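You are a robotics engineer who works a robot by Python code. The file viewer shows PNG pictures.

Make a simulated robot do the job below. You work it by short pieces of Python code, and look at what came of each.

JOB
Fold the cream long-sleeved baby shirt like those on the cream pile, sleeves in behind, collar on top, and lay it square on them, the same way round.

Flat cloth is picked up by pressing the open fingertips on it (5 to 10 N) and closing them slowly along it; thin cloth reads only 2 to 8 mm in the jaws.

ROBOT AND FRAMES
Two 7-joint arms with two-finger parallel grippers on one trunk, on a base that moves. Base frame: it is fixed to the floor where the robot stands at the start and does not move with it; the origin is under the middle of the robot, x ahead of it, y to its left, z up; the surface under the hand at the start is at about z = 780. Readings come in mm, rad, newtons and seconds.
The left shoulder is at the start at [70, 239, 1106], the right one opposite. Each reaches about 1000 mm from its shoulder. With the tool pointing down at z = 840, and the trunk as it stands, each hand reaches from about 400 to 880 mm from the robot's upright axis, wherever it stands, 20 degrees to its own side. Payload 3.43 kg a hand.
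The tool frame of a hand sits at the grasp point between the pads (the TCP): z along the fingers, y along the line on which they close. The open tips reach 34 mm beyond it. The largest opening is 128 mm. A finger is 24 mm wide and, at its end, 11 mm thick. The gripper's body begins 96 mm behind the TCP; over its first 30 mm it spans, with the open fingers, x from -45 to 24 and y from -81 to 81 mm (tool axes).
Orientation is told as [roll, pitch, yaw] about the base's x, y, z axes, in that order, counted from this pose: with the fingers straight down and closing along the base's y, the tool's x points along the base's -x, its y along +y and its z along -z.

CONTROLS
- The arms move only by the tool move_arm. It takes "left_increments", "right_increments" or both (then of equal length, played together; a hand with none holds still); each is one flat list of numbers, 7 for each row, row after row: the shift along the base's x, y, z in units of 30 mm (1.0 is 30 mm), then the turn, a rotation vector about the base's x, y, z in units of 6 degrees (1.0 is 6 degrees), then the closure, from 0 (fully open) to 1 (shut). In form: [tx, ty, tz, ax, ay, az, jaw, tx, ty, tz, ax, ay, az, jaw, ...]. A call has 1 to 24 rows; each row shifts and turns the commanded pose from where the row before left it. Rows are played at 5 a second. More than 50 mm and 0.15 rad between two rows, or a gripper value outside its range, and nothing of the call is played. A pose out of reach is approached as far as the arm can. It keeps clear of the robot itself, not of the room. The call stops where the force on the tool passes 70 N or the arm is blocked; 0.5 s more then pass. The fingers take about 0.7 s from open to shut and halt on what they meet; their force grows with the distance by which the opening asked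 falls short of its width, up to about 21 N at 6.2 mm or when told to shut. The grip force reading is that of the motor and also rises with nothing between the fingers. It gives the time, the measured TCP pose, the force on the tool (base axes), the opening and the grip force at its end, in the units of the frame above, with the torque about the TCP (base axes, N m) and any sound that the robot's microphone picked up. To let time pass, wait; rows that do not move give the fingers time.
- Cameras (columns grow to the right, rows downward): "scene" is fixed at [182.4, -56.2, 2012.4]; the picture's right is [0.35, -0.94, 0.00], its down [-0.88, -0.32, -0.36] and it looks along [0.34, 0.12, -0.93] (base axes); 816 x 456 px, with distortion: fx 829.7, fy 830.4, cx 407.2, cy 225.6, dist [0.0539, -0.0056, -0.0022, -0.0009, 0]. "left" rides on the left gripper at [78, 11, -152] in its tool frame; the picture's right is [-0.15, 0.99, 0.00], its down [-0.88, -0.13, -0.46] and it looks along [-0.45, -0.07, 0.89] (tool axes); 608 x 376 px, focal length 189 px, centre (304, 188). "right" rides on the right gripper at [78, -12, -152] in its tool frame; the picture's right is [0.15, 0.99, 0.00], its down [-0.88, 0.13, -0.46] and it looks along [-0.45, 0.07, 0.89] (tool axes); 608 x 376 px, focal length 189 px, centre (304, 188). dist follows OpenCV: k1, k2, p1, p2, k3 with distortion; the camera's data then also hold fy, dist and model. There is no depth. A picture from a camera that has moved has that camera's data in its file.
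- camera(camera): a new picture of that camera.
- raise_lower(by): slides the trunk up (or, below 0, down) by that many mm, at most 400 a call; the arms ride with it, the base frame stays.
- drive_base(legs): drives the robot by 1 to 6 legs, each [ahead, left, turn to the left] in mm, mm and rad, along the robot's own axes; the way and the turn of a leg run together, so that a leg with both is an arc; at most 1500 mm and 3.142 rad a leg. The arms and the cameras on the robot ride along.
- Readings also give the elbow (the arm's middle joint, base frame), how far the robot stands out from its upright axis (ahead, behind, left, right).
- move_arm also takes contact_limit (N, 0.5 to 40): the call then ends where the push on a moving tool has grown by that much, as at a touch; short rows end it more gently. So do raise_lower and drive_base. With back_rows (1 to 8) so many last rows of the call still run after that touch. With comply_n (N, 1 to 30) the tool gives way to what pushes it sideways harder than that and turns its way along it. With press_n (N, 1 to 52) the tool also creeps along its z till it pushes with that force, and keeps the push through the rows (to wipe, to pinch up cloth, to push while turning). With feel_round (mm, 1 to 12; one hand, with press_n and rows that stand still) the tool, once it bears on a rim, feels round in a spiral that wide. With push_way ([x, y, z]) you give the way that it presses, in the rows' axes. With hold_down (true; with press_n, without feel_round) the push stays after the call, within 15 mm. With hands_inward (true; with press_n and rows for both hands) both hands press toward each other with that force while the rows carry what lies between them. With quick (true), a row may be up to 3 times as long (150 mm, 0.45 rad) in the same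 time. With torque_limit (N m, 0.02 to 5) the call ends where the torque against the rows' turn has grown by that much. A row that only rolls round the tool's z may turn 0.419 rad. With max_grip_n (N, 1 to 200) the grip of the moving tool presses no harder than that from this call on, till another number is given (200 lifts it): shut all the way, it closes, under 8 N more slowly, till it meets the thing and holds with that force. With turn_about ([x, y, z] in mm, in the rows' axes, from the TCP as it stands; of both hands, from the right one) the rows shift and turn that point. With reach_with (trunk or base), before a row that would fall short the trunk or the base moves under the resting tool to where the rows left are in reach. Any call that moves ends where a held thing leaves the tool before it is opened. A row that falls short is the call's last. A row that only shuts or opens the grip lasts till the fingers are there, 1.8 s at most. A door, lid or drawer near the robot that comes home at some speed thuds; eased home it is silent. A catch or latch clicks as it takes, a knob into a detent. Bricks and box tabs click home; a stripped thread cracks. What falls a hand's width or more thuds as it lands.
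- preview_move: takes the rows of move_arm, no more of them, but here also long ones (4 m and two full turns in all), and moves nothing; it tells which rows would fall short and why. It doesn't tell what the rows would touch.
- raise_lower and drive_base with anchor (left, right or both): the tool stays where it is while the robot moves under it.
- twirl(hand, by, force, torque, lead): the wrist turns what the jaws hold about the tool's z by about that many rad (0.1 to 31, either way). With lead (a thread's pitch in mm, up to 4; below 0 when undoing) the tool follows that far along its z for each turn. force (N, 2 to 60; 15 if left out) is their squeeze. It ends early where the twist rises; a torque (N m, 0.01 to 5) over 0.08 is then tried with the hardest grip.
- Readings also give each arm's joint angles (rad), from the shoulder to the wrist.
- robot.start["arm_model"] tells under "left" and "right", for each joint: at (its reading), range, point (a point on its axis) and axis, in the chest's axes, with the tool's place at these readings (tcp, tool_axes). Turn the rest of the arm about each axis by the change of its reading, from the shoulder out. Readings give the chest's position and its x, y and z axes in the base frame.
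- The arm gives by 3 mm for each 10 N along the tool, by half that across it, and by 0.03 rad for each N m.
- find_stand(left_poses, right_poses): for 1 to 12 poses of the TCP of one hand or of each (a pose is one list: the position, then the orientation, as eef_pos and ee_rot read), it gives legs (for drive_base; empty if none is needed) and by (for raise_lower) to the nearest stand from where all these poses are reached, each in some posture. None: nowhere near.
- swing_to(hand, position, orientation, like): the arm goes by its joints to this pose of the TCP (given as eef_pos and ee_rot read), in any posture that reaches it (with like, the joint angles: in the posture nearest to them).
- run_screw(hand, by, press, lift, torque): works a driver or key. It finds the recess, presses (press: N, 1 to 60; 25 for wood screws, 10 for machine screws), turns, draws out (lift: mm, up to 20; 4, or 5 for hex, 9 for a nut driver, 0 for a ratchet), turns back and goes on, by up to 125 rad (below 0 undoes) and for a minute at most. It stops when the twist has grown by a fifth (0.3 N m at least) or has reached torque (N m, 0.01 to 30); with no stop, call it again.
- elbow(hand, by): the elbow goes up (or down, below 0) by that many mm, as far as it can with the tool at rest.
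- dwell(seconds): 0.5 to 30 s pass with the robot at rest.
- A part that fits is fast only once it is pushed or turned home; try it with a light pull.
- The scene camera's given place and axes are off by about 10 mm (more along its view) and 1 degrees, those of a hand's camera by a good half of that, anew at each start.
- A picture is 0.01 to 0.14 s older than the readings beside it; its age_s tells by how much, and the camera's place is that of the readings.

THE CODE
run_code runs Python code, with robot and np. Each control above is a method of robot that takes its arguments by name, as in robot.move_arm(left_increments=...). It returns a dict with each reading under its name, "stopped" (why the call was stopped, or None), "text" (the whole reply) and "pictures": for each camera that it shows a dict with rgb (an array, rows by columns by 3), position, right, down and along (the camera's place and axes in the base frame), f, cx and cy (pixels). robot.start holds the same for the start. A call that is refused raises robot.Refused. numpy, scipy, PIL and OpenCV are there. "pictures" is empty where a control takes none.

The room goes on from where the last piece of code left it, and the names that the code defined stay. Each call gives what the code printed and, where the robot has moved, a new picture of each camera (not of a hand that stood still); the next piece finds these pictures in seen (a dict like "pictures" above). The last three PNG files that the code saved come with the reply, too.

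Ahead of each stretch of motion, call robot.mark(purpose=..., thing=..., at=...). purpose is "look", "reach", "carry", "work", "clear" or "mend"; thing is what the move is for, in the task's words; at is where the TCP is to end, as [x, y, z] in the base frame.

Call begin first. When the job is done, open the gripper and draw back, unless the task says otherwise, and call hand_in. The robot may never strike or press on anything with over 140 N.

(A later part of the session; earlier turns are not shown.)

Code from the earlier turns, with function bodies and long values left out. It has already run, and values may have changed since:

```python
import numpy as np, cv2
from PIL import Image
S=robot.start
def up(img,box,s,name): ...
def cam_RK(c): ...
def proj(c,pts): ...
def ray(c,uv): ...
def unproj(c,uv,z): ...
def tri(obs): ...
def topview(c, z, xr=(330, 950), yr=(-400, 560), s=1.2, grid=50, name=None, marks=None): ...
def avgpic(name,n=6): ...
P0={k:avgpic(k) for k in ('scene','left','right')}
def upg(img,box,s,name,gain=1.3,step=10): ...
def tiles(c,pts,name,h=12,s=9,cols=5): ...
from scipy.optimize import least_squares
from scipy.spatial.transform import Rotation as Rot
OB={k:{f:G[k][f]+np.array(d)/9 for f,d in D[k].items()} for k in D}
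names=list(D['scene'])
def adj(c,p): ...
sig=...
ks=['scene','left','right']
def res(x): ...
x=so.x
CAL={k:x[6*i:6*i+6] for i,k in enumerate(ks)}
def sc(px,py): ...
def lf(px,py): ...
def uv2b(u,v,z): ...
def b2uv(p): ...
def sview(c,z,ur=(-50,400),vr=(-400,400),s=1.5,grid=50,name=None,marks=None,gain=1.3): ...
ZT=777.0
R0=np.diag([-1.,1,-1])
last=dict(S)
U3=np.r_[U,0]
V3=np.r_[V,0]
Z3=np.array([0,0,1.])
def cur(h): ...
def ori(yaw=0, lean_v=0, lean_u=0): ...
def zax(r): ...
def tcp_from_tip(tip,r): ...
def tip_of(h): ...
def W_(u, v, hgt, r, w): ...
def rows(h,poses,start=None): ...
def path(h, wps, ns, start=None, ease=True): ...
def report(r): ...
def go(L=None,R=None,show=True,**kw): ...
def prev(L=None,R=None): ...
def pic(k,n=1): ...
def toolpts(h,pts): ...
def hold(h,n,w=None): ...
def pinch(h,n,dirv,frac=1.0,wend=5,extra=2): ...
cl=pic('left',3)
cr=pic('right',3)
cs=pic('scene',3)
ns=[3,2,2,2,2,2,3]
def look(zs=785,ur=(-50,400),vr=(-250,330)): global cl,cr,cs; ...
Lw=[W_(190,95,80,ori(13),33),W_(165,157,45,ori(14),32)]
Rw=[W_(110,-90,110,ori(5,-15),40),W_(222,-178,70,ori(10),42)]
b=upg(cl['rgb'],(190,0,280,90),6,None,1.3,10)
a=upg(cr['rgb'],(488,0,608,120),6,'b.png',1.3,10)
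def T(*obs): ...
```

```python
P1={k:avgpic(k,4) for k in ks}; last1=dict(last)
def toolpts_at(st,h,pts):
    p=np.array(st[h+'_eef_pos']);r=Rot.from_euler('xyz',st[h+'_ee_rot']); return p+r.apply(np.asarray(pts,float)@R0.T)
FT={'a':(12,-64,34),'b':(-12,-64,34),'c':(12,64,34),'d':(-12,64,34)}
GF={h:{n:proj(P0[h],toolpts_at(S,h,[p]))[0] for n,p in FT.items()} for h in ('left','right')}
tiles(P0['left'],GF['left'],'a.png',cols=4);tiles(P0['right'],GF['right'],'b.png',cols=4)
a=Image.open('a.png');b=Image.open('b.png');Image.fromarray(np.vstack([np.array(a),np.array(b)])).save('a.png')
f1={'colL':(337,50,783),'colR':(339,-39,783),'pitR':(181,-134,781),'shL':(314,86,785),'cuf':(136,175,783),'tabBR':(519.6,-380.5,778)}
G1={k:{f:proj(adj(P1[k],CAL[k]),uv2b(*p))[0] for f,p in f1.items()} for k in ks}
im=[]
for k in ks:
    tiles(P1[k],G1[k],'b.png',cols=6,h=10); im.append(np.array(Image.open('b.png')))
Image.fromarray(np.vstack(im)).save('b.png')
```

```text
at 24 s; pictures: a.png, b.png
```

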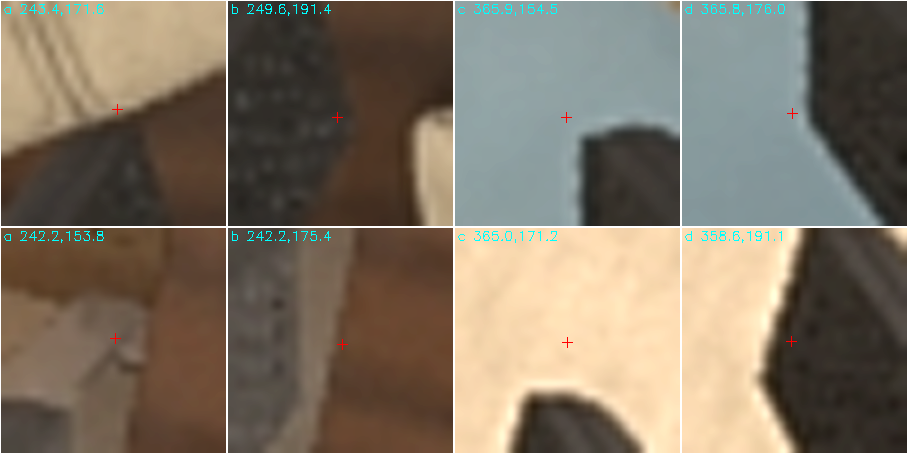

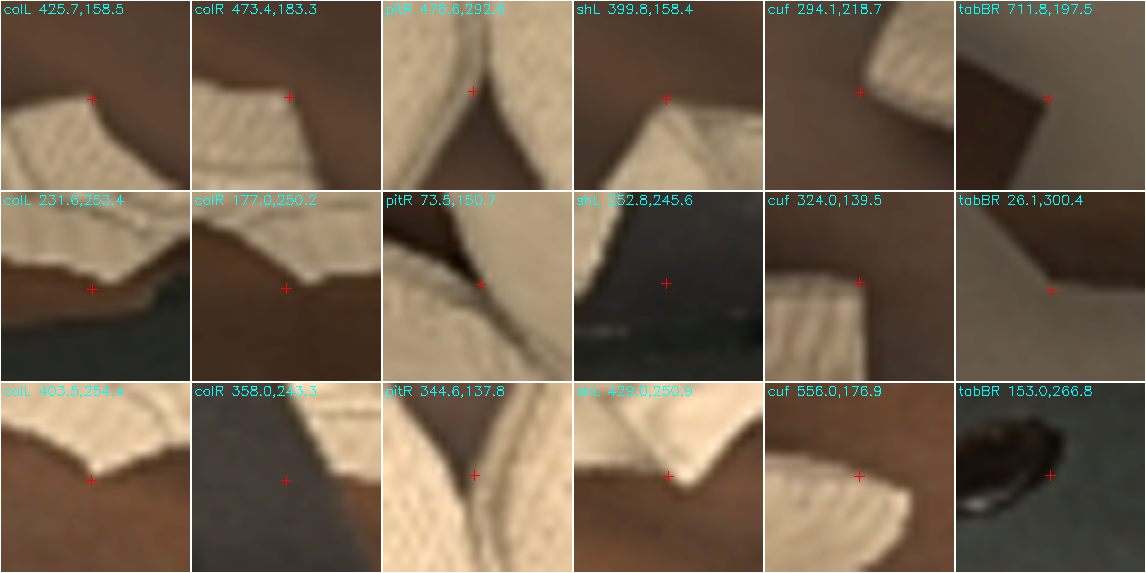

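```python
DF={'left':{'a':(20,17),'b':(18,7),'c':(16,20),'d':(17,10)},'right':{'b':(-45,70),'c':(-43,52),'d':(-30,37)}}
D1={'scene':{'colL':(-2,-3),'colR':(-1,-3),'pitR':(11,-5),'shL':(0,2),'cuf':(5,0),'tabBR':(-1,2)},
'left':{'colL':(19,-6),'colR':(24,-5),'pitR':(0,0),'cuf':(6,-3),'tabBR':(2,-6)},
'right':{'colL':(4,-5),'pitR':(-2,15),'shL':(21,9)}}
n1=list(f1)
def res2(x):
    r=[];pts=x[18:18+3*len(names)].reshape(-1,3);q=x[18+3*len(names):].reshape(-1,3)
    for i,k in enumerate(ks):
        p=x[6*i:6*i+6];c=adj(P0[k],p);r+=list(p/sig[k])
        for f,uv in OB[k].items(): r+=list((proj(c,pts[names.index(f)])[0]-uv)/0.7)
        if k in DF:
            for n,d in DF[k].items():
                pt=np.array(FT[n],float);pt[0]*=11.5/12
                r+=list((proj(c,toolpts_at(S,k,[pt]))[0]-GF[k][n]-np.array(d)/9)/0.8)
        c=adj(P1[k],p)
        for f,d in D1[k].items(): r+=list((proj(c,q[n1.index(f)])[0]-G1[k][f]-np.array(d)/9)/1.0)
    zt=pts[-1,2]
    r+=list((pts[:-1,2]-zt-3)/3); r.append((zt-780)/1.5); r+=list((q[-1]-pts[-1])/0.5); r+=list((q[:-1,2]-zt-4)/4)
    return np.array(r)
x0=np.r_[x[:18+3*len(names)],np.array([uv2b(*f1[f]) for f in n1]).ravel()]
so=least_squares(res2,x0,x_scale='jac',loss='soft_l1');x2=so.x
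print(so.cost,np.round(np.abs(so.fun).max(),1));CAL={k:x2[6*i:6*i+6] for i,k in enumerate(ks)};print(CAL)
for f,p in zip(names+n1,x2[18:].reshape(-1,3)): print(f,b2uv(p),round(p[2],1))
C0={k:adj(P0[k],CAL[k]) for k in ks}
cs,cl,cr=[adj(P1[k],CAL[k]) for k in ks]
T((cs,(294.5,299)),(cl,(259.5,7)))
for n,a,b in (('stem',sc(467,350),lf(488,466)),('foldnear',sc(632,695),lf(168,245)),('foldfar',sc(845,245),lf(272,672)),('hemfar',sc(375,48),lf(757,645))):
    print(n,tri([(C0['scene'],a),(C0['left'],b)])[0])
a=sview(cs,790,(-20,210),(10,200),3,10);b=sview(cl,790,(-20,210),(10,200),3,10)
Image.fromarray(np.hstack([a,b])).save('a.png')
```

```text
12.923770793547618 2.2
{'scene': array([ 0.495, -0.357,  2.993, -0.004, -0.006,  0.006]), 'left': array([-0.112, -0.988, -1.545, -0.002,  0.009,  0.002]), 'right': array([ 4.699, -6.244,  1.493, -0.001,  0.   , -0.013])}
hemL [ -3.302 123.608] 782.5
hemR [  -4.071 -118.102] 780.4
colL [336.895  44.946] 782.0
colR [336.544 -43.372] 782.3
pitL [180.33  140.654] 781.2
pitR [ 178.002 -137.849] 781.2
cufLo [102.754 346.181] 788.7
cufRo [ 101.775 -341.592] 782.5
cufRi [  66.962 -311.984] 782.0
tabBR [ 508.669 -377.487] 779.1
colL [332.405  52.24 ] 781.1
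colR [334.704 -36.424] 780.6
pitR [ 176.922 -131.991] 781.8
shL [307.397  86.493] 788.4
cuf [133.128 175.646] 783.3
tabBR [ 508.688 -377.459] 779.0
uv [ 22.5 101.7] h 9.7 err [0.2 0.2]
stem [854.782 307.564 824.174]
foldnear [778.453 229.455 809.89 ]
foldfar [930.092 224.502 813.834]
hemfar [952.131 377.29  800.433]
at 24 s; pictures: a.png
```

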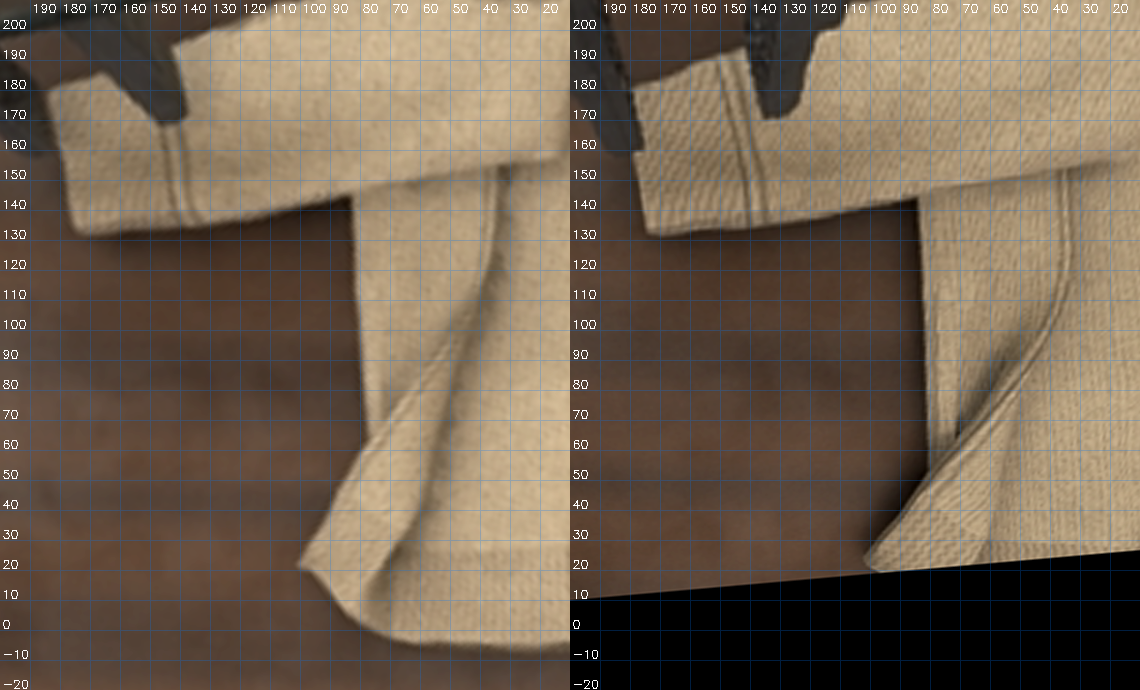

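```python
Lw=[W_(161,160,30,ori(-80),34),W_(161,160,5,ori(-80),34),W_(200,140,100,ori(-75),0),W_(200,140,100,ori(-75),0),W_(200,140,100,ori(-75),0),W_(200,140,100,ori(-75),0),W_(140,75,90,ori(-35,10),0),W_(60,48,24,ori(-9,15),0)]
Rw=[W_(120,-100,70,ori(-20),44),W_(60,-40,70,ori(-45),44),W_(27,94,40,ori(-90,10),44),W_(27,94,4,ori(-90,10),44),W_(18,80,36,ori(-90,-15),0),W_(10,56,26,ori(-90,-55),0),W_(10,56,26,ori(-90,-55),0),W_(10,56,26,ori(-90,-55),0)]
prev(Lw,Rw)
```

```text
every row is in reach
at 24 s; pictures: scene
```

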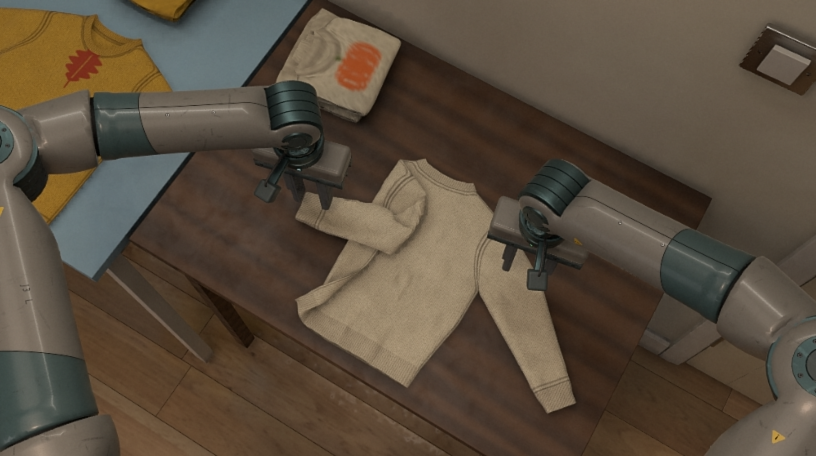

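```python
Lp=W_(160,159,8,ori(10),30)
robot.mark(purpose='reach',thing='left cuff of the cream shirt',at=[float(a) for a in Lp[0]])
r=go(path('left',[Lp],[5]))
r=go(hold('left',4),press_n=7)
r=go(pinch('left',6,-V3,extra=2),press_n=7)
cl=pic('left',2);upg(cl['rgb'],(200,90,400,230),5,'a.png',1.3,20)
```

```text
t 25.1 stopped None
left tcp [604.2 250.6 818.5] rot [ 0.2  0.3 -0.1] tip uv [160.4 158.9] h 7.5 F [-0.2, 0.0, 0.5] w 30.4 g 0.1
right tcp [603.6 -91.9 881.1] rot [-0.1 -0.1 -0.1] tip uv [ 221.5 -178.3] h 70.1 F [-0.4, 0.0, 0.3] w 40.3 g 0.0
t 26.1 stopped None
left tcp [604.1 250.6 816.1] rot [ 0.2  0.1 -0.2] tip uv [160.4 158.9] h 5.1 F [-0.9, 0.4, 8.4] w 30.4 g 0.1
right tcp [603.1 -92.1 881.3] rot [-0.1 -0.1 -0.1] tip uv [ 221.  -178.6] h 70.3 F [-0.3, 0.2, 0.3] w 40.3 g 0.1
t 32.7 stopped None
left tcp [604.7 238.6 816.2] rot [ 0.3  0.1 -0.2] tip uv [163.1 147.2] h 5.2 F [0.5, 1.3, 6.8] w 5.3 g 4.3
right tcp [603.3 -92.  881.3] rot [-0.1 -0.1 -0.1] tip uv [ 221.2 -178.5] h 70.3 F [-0.4, -0.1, 0.3] w 40.3 g 0.1
at 33 s; pictures: scene, left, a.png
```

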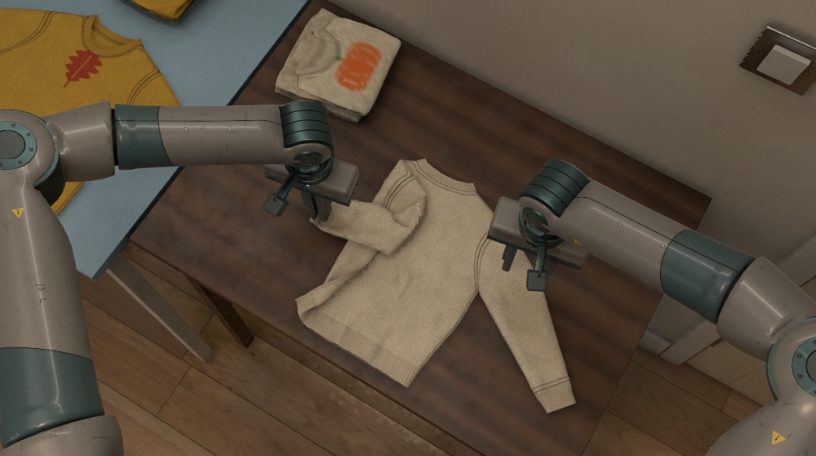

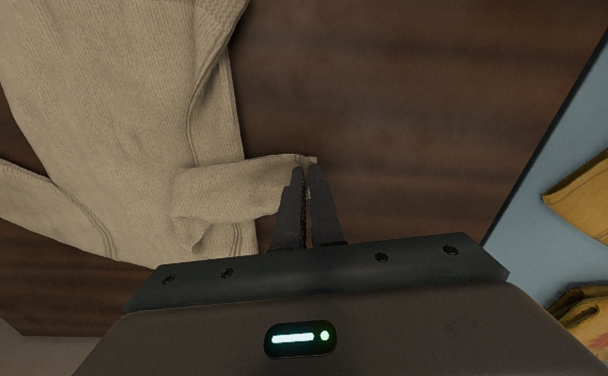

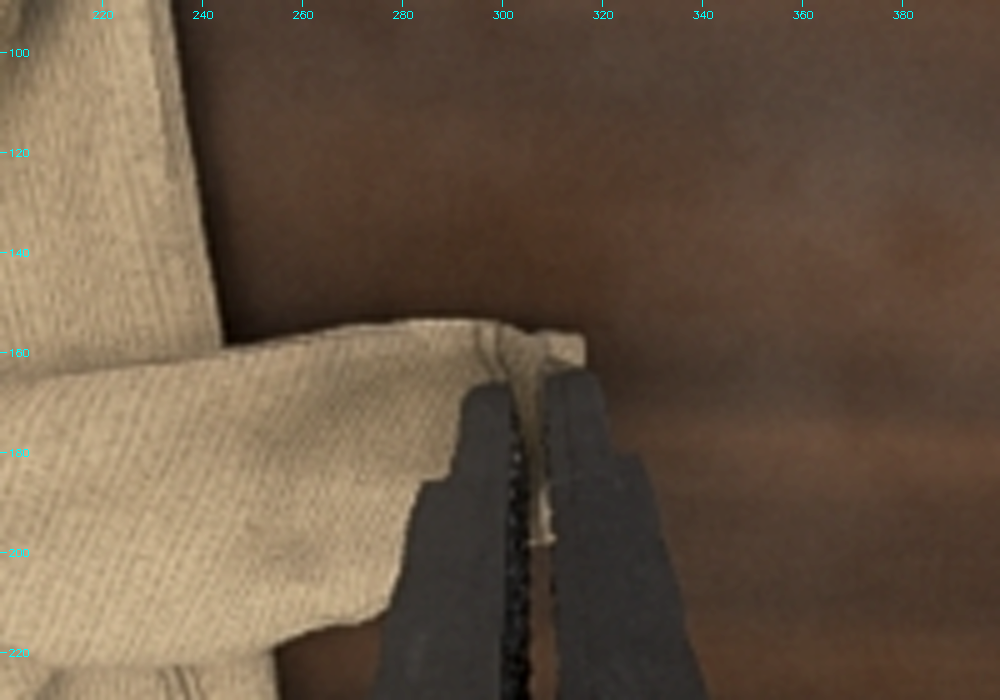

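```python
Lw=[W_(180,135,55,ori(22),0),W_(205,105,100,ori(48),0)]
Rw=[W_(90,-60,75,ori(-45,3),44),W_(27,94,32,ori(-90,10),44)]
robot.mark(purpose='mend',thing='left hem corner that flopped outward',at=[float(a) for a in Rw[-1][0]])
r=go(path('left',Lw,[7,9]),path('right',Rw,[8,8]))
cs=pic('scene',2);cl=pic('left',2);cr=pic('right',3)
upg(cr['rgb'],(200,90,400,250),5,'a.png',1.1,20)
sview(cr,788,(-30,110),(20,140),6,10,name='b.png',gain=1.0)
```

```text
t 37.2 stopped None
left tcp [638.  189.7 907.6] rot [-0.2  0.3 37.8] tip uv [204.7 104.7] h 96.6 F [0.0, 0.5, -0.5] w 5.3 g 4.0
right tcp [462.7 216.4 842.3] rot [   0.1  -10.1 -100.1] tip uv [27.6 93.8] h 31.8 F [-0.1, -0.2, 0.1] w 43.4 g 0.0
at 38 s; pictures: scene, right, left, a.png, b.png
```

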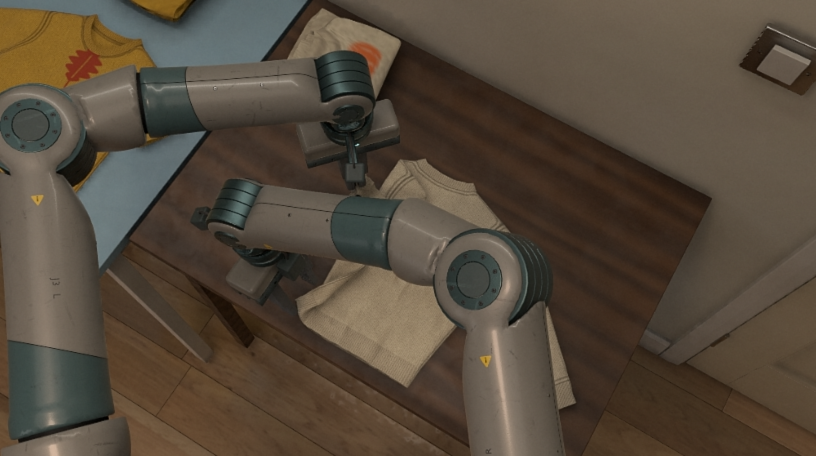

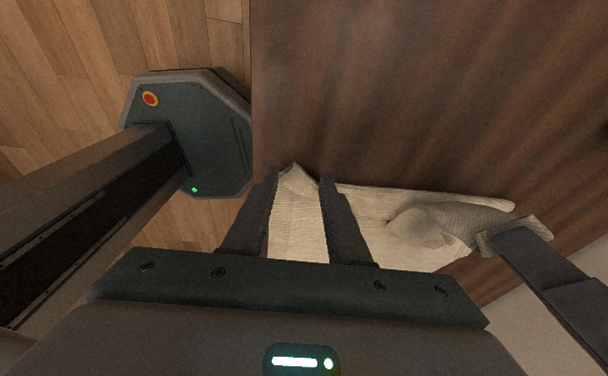

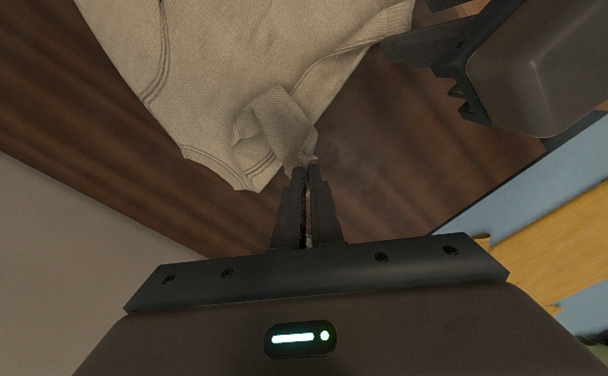

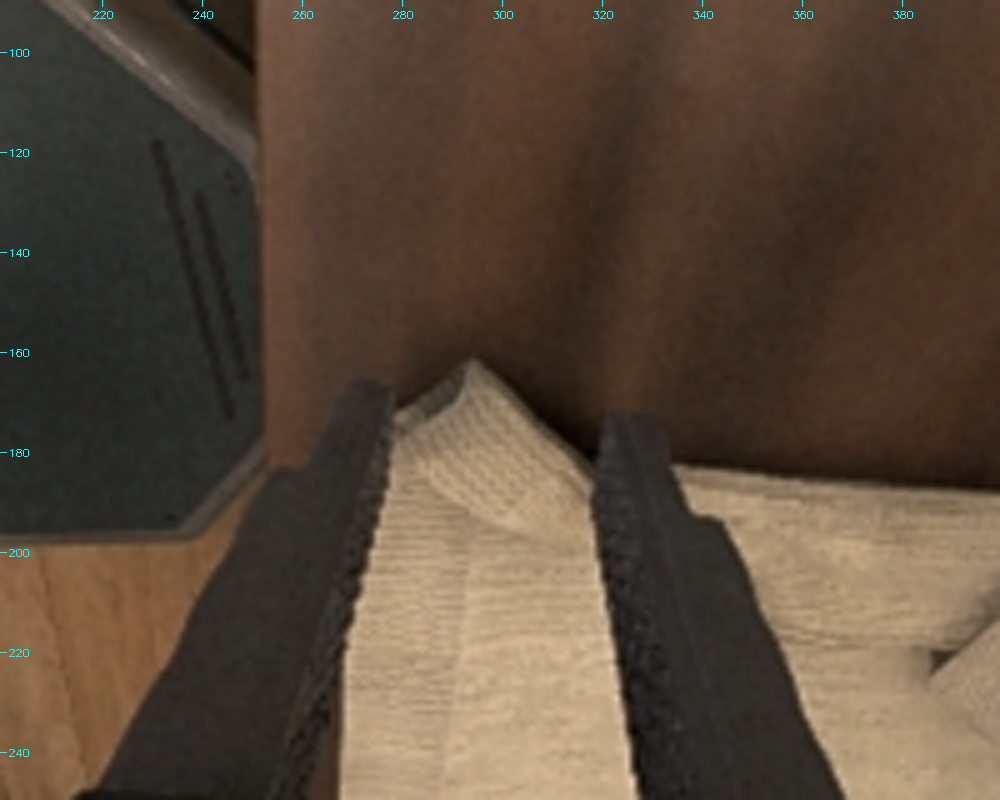

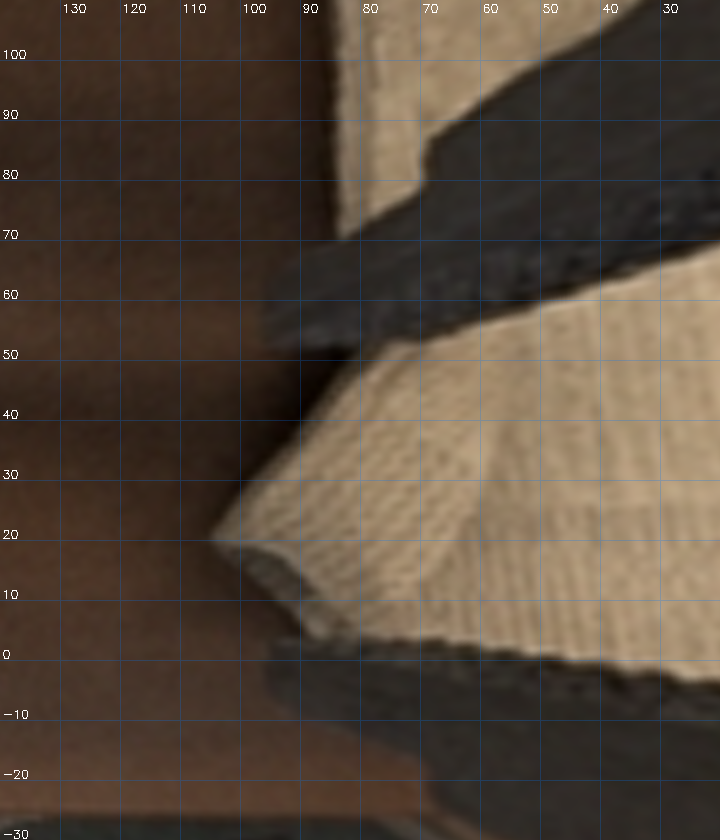

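```python
Rp=W_(24,96,8,ori(-90,10),48)
robot.mark(purpose='mend',thing='left hem corner that flopped outward',at=[float(a) for a in Rp[0]])
r=go(None,path('right',[Rp],[4]))
r=go(None,hold('right',3),press_n=4)
r=go(None,pinch('right',7,None,extra=1),press_n=4)
cr=pic('right',3)
upg(cr['rgb'],(200,90,400,250),5,'a.png',1.1,20)
```

```text
t 39.3 stopped None
left tcp [638.3 188.9 907. ] rot [-0.2  0.3 37.8] tip uv [205.1 104. ] h 96.0 F [-0.3, 0.1, -0.4] w 5.3 g 3.8
right tcp [459.8 218.8 818.4] rot [  -0.3   -9.9 -100.5] tip uv [24.  95.8] h 7.9 F [-0.1, 0.3, 0.3] w 47.1 g 0.2
t 40.3 stopped None
left tcp [638.1 188.9 907.4] rot [-0.2  0.3 37.8] tip uv [204.9 104. ] h 96.4 F [-0.2, 0.2, -0.4] w 5.3 g 3.5
right tcp [460.1 218.7 815.7] rot [  -0.3   -9.9 -100.6] tip uv [24.3 95.7] h 5.2 F [-0.5, -0.6, 2.7] w 47.1 g 0.0
t 42.4 stopped None
left tcp [638.1 188.8 907.3] rot [-0.2  0.3 37.8] tip uv [204.9 103.9] h 96.3 F [-0.5, 0.3, -0.5] w 5.3 g 3.6
right tcp [460.5 218.6 815.6] rot [   0.1   -9.9 -100.6] tip uv [25.  95.7] h 5.1 F [0.9, -0.1, 2.9] w 1.9 g 20.2
at 42 s; pictures: scene, right, a.png
```

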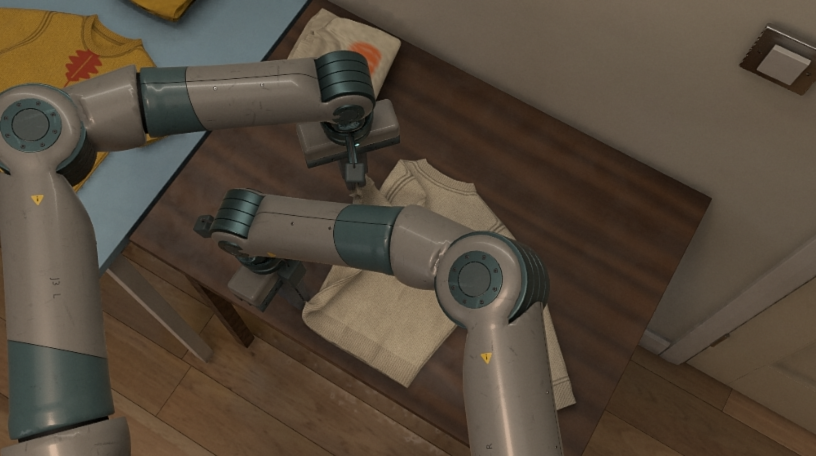

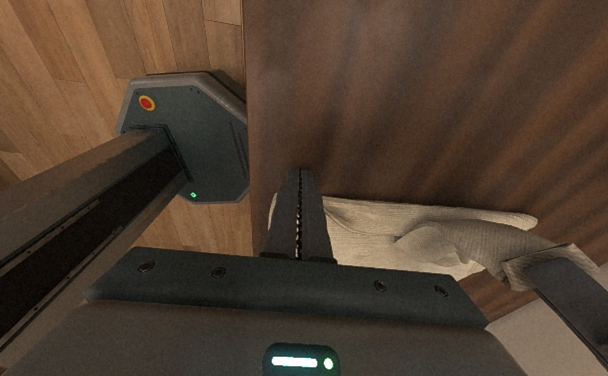

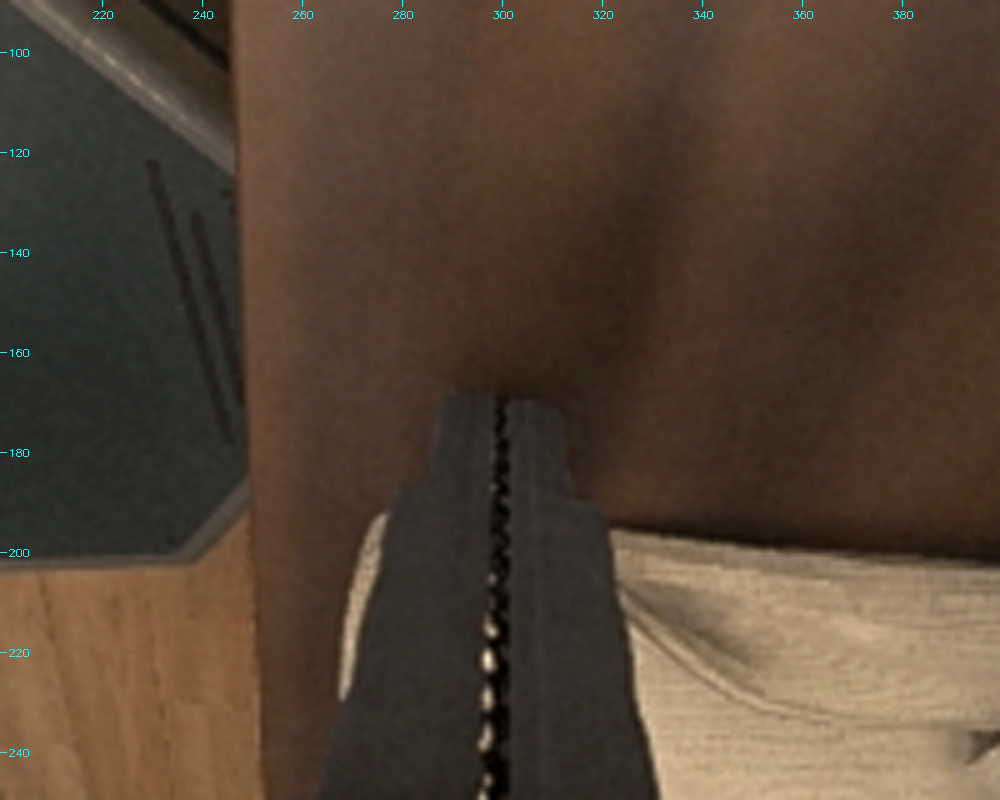

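```python
cs=pic('scene',4);cl=pic('left',3)
a=upg(cs['rgb'],(270,250,370,350),6,None,1.4,10);b=upg(cl['rgb'],(330,0,430,100),6,None,1.4,10)
Image.fromarray(np.hstack([a,b])).save('a.png')
```

```text
at 42 s; pictures: a.png
```

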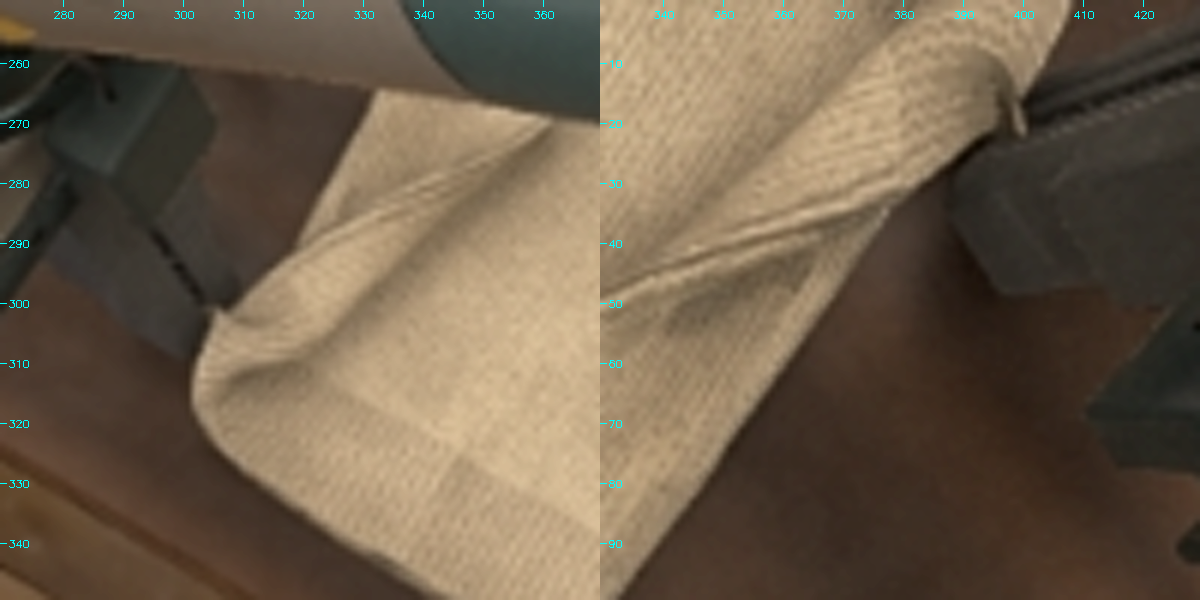

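```python
T((cs,(304,301)),(cl,(400,21)))
T((cs,(318.5,292)),(cl,(378,33)))
T((cs,(321,309)),(cl,(362,16)))
print(proj(cs,toolpts('right',[(-12,0,34),(-12,0,24),(-12,0,14),(-12,0,4)])))
print(proj(cl,toolpts('right',[(-12,0,34),(-12,0,24),(-12,0,14),(-12,0,4)])))
```

```text
uv [25.8 86. ] h 17.0 err [0.1 0.1]
uv [48.5 75. ] h 18.7 err [0.6 0.6]
uv [36.1 57.1] h -11.1 err [6.7 6.7]
[[305.524 303.972]
 [303.874 301.636]
 [302.201 299.266]
 [300.503 296.863]]
[[395.503  21.609]
 [400.343  19.848]
 [405.593  17.939]
 [411.306  15.86 ]]
at 42 s; pictures: none, as the robot has not moved
```

```python
def WH(u,v,hgt,r,w,pt):
    return (uv2b(u,v,ZT+hgt)-r.apply(R0@np.array(pt,float)),r,w)
pt=(-12,0,24)
Rw=[WH(19,73,36,ori(-90,-6),0,pt),WH(11,53,40,ori(-90,-28),0,pt),WH(5,32,20,ori(-90,-50),0,pt)]
robot.mark(purpose='mend',thing='turn the left hem corner in',at=[float(a) for a in Rw[-1][0]])
r=go(None,path('right',Rw,[4,4,5]))
look(788)
```

```text
t 45.6 stopped None
left tcp [638.  188.8 907.5] rot [-0.2  0.3 37.8] tip uv [204.8 103.9] h 96.5 F [-0.5, 0.0, 0.1] w 5.3 g 3.9
right tcp [425.8 142.6 820.2] rot [  -0.2   50.1 -100.2] tip uv [ 4.3 46.6] h 21.4 F [-0.3, -1.9, 2.4] w 1.9 g 21.0
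at 46 s; pictures: scene, right, a.png, b.png, c.png
```

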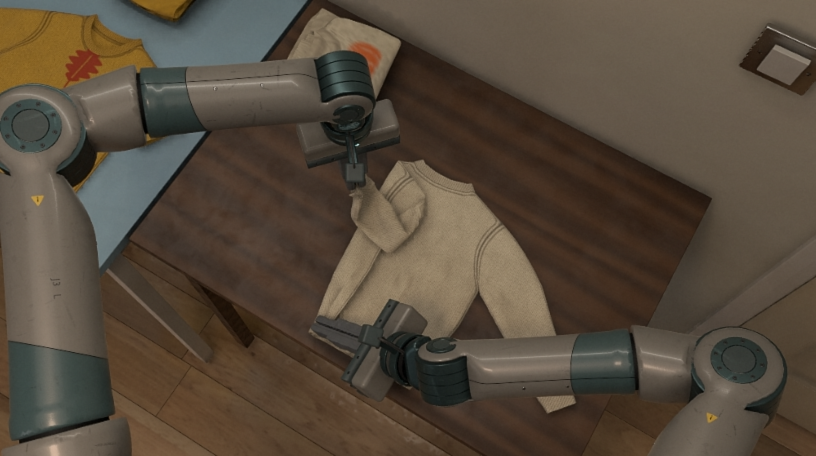

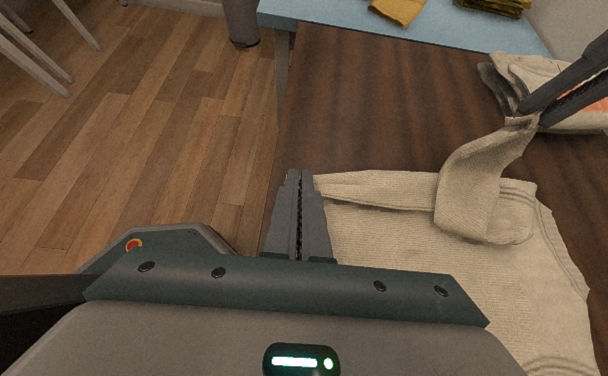

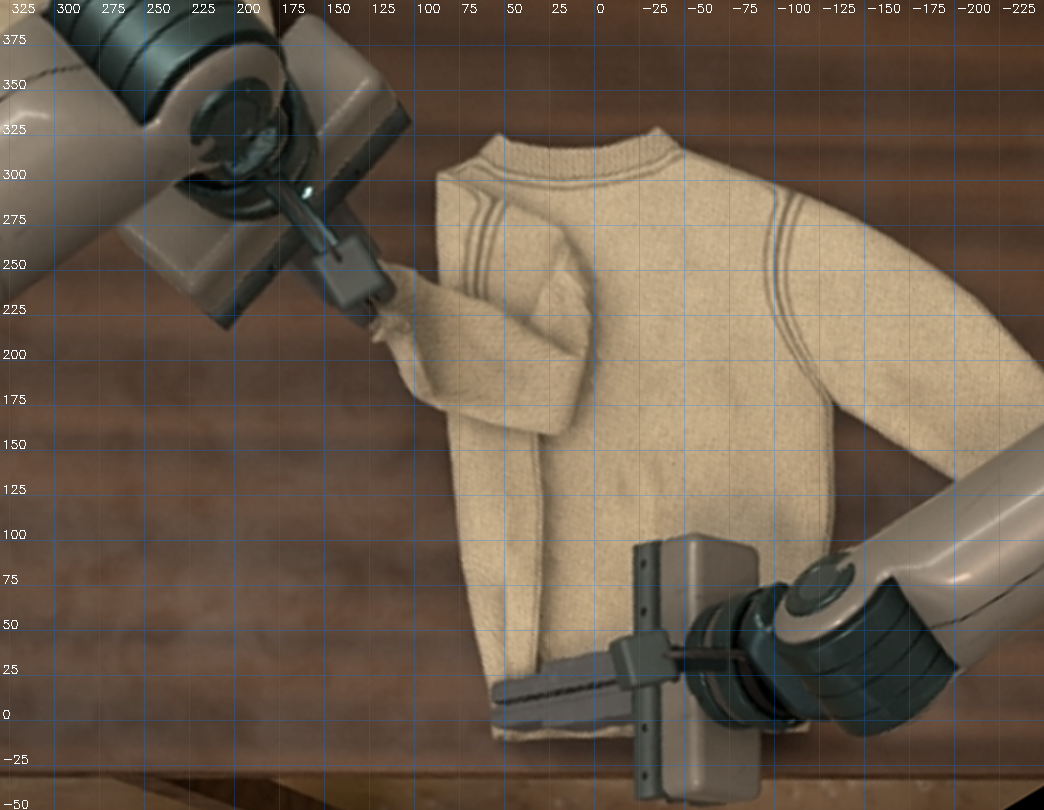

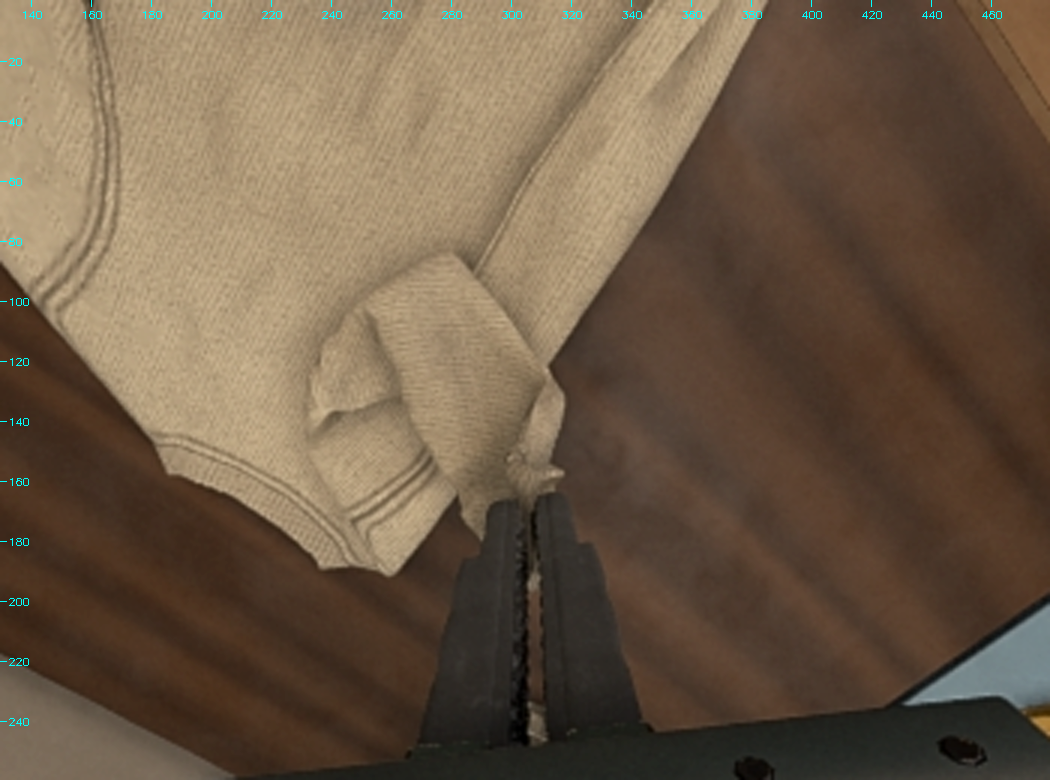

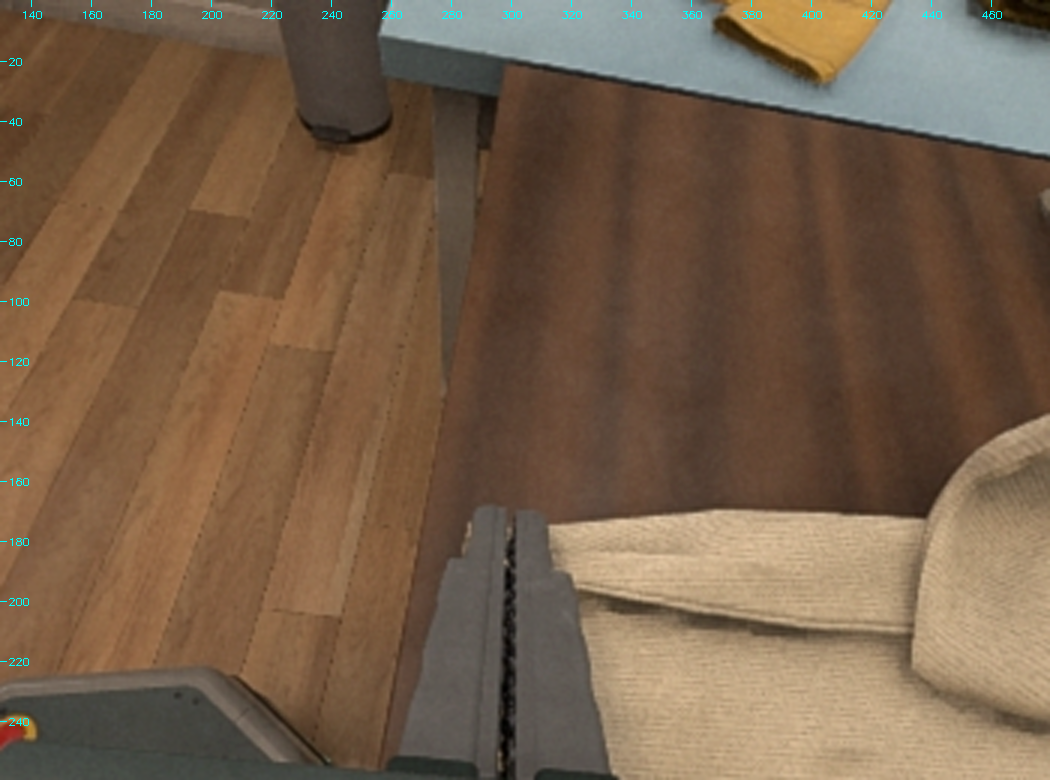

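```python
Rw=[WH(5,40,24,ori(-90,-50),0,pt),WH(4,48,20,ori(-90,-50),0,pt),WH(4,48,20,ori(-90,-50),0,pt)]
Lw=[W_(160,62,122,ori(66,5),0),W_(103,47,100,ori(78,10),0),W_(58,47,27,ori(82,15),0)]
robot.mark(purpose='work',thing='lay the left sleeve along the folded side',at=[float(a) for a in Lw[-1][0]])
r=go(path('left',Lw,[5,4,7]),path('right',Rw,[5,4,7]))
look(792)
```

```text
t 49.7 stopped None
left tcp [484.5 167.8 836.9] rot [-1.9 14.7 71.4] tip uv [57.5 47.2] h 27.0 F [-1.0, -1.1, 0.8] w 5.3 g 3.5
right tcp [428.9 159.8 822.2] rot [  -0.2   50.  -100.2] tip uv [ 4.2 64.1] h 23.4 F [-0.8, -2.5, 2.1] w 1.9 g 20.6
at 50 s; pictures: scene, right, left, a.png, b.png, c.png
```

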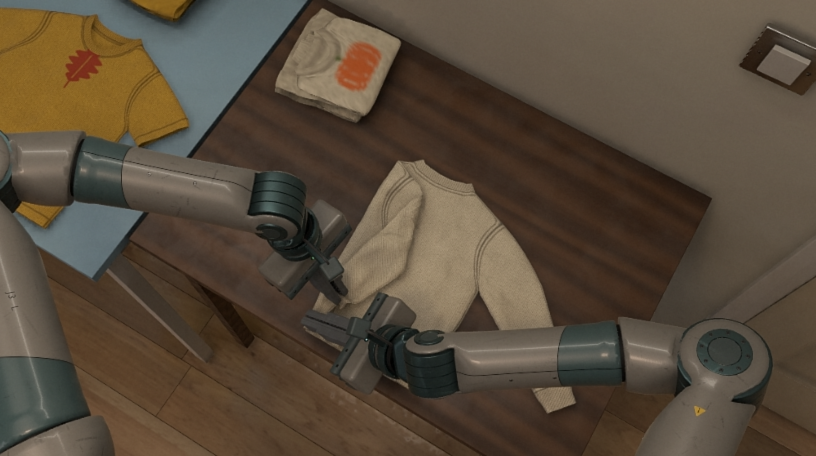

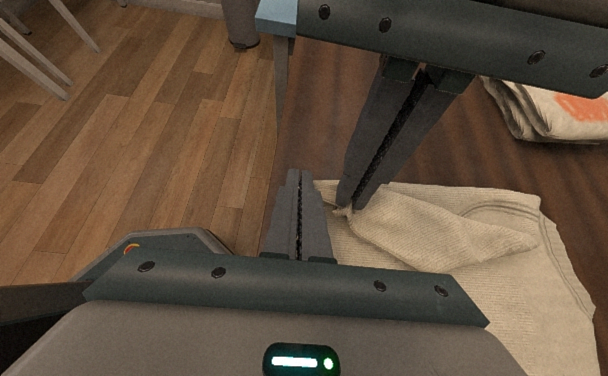

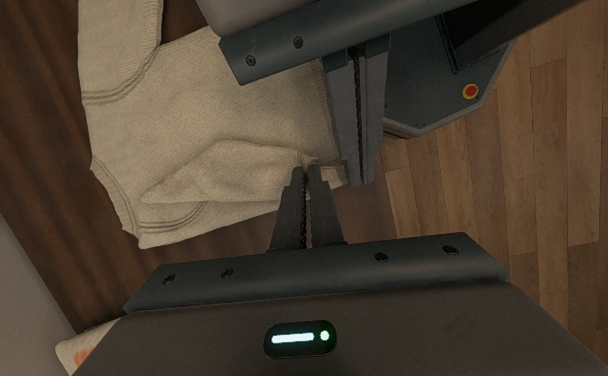

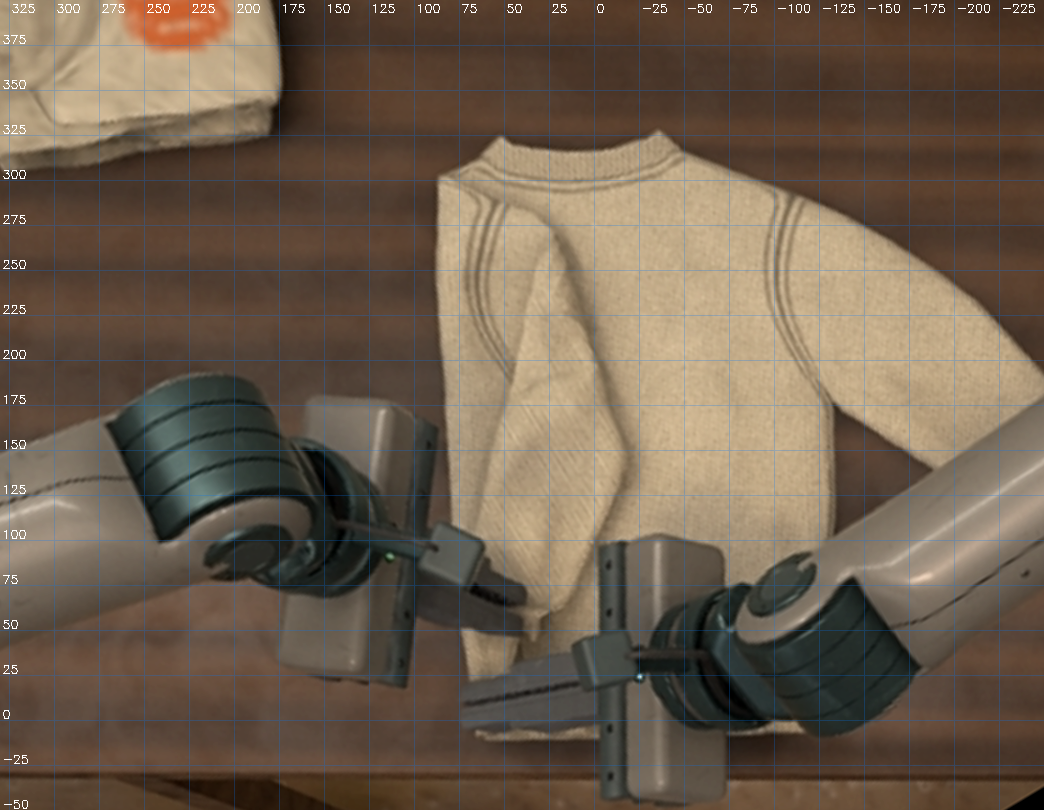

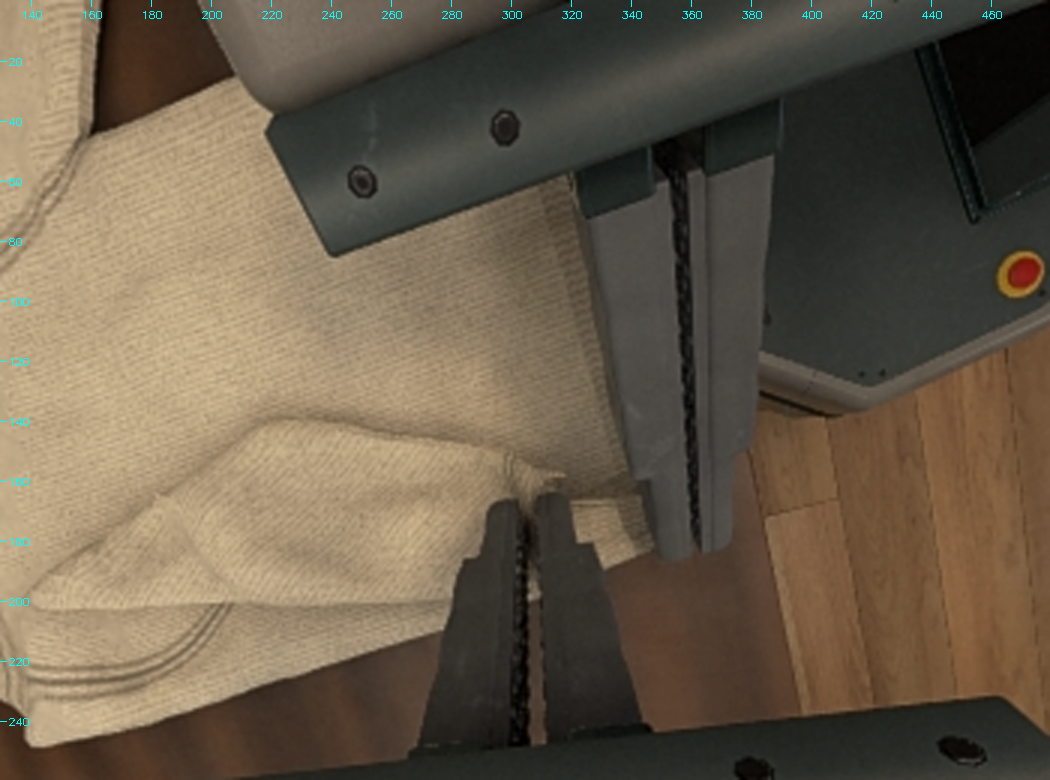

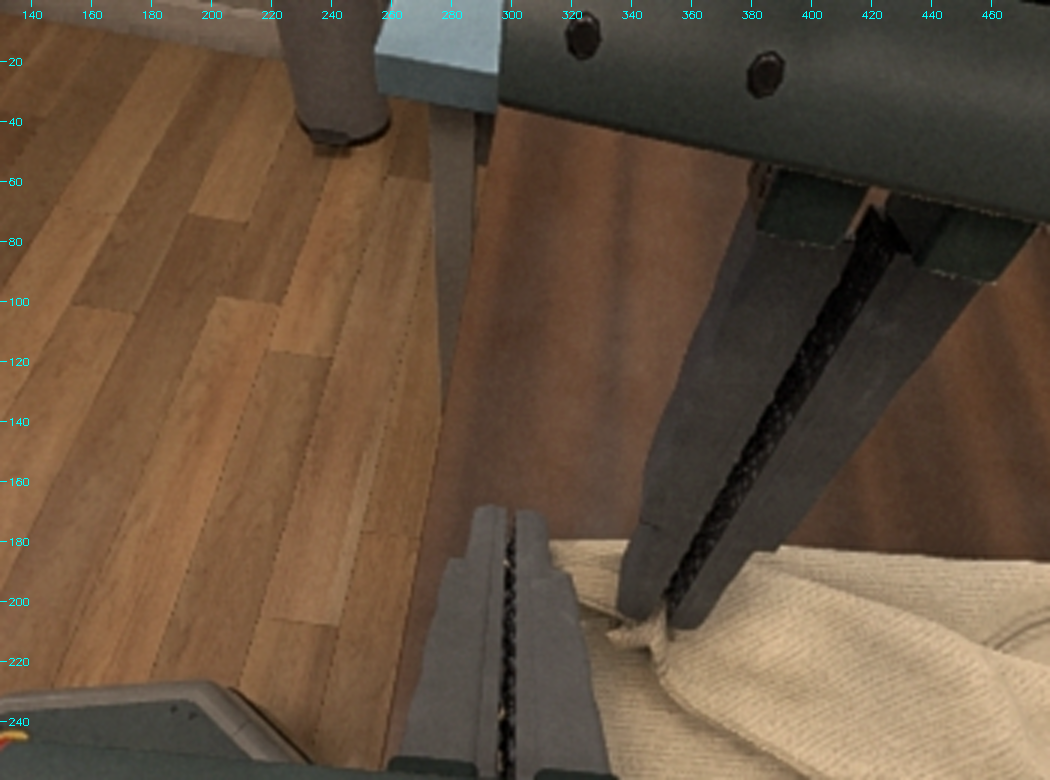

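```python
pR,rR=cur('right')
Lw=[W_(55,49,22,ori(82,15),0),W_(48,50,22,ori(82,15),22),W_(47,52,28,ori(82,15),26),W_(50,62,70,ori(82,15),26)]
Rw=[(pR,rR,0),(pR-5*U3,rR,13),(pR-5*U3-12*V3+1*Z3,rR,13),(pR+0*U3-60*V3+38*Z3,ori(-88,-44),16)]
robot.mark(purpose='clear',thing='let go of the left cuff and hem corner',at=[float(a) for a in Lw[-1][0]])
r=go(path('left',Lw,[2,3,2,4]),path('right',Rw,[2,3,2,4]))
Lw=[W_(40,40,85,ori(85,8),28),W_(10,-114,32,ori(90,2),28)]
Rw=[W_(125,-125,85,ori(-38,-20),34),W_(218,-178,32,ori(10),42)]
robot.mark(purpose='reach',thing='right sleeve root and right hem corner of the cream shirt',at=[float(a) for a in Rw[-1][0]])
r=go(path('left',Lw,[8,10]),path('right',Rw,[9,9]))
look(783,vr=(-330,250))
```

```text
t 53.0 stopped None
left tcp [479.4 184.  879.9] rot [-2.2 14.7 71.3] tip uv [49.7 62.2] h 70.0 F [-1.2, -0.9, 0.4] w 25.7 g 0.0
right tcp [418.3 100.7 859.6] rot [  2.3  44.1 -97.4] tip uv [4.7 1.7] h 58.2 F [-1.2, -1.8, 1.6] w 15.8 g 0.0
t 58.0 stopped None
left tcp [407.6  10.6 843.3] rot [-0.1  1.9 79.7] tip uv [  10.2 -113.7] h 32.3 F [-0.2, -0.3, 0.0] w 28.5 g 0.1
right tcp [599.8 -91.2 843.5] rot [ 0.2 -0.3 -0.4] tip uv [ 217.7 -178.1] h 32.5 F [-0.7, 0.0, 0.0] w 41.5 g 0.1
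at 58 s; pictures: scene, right, left, a.png, b.png, c.png
```

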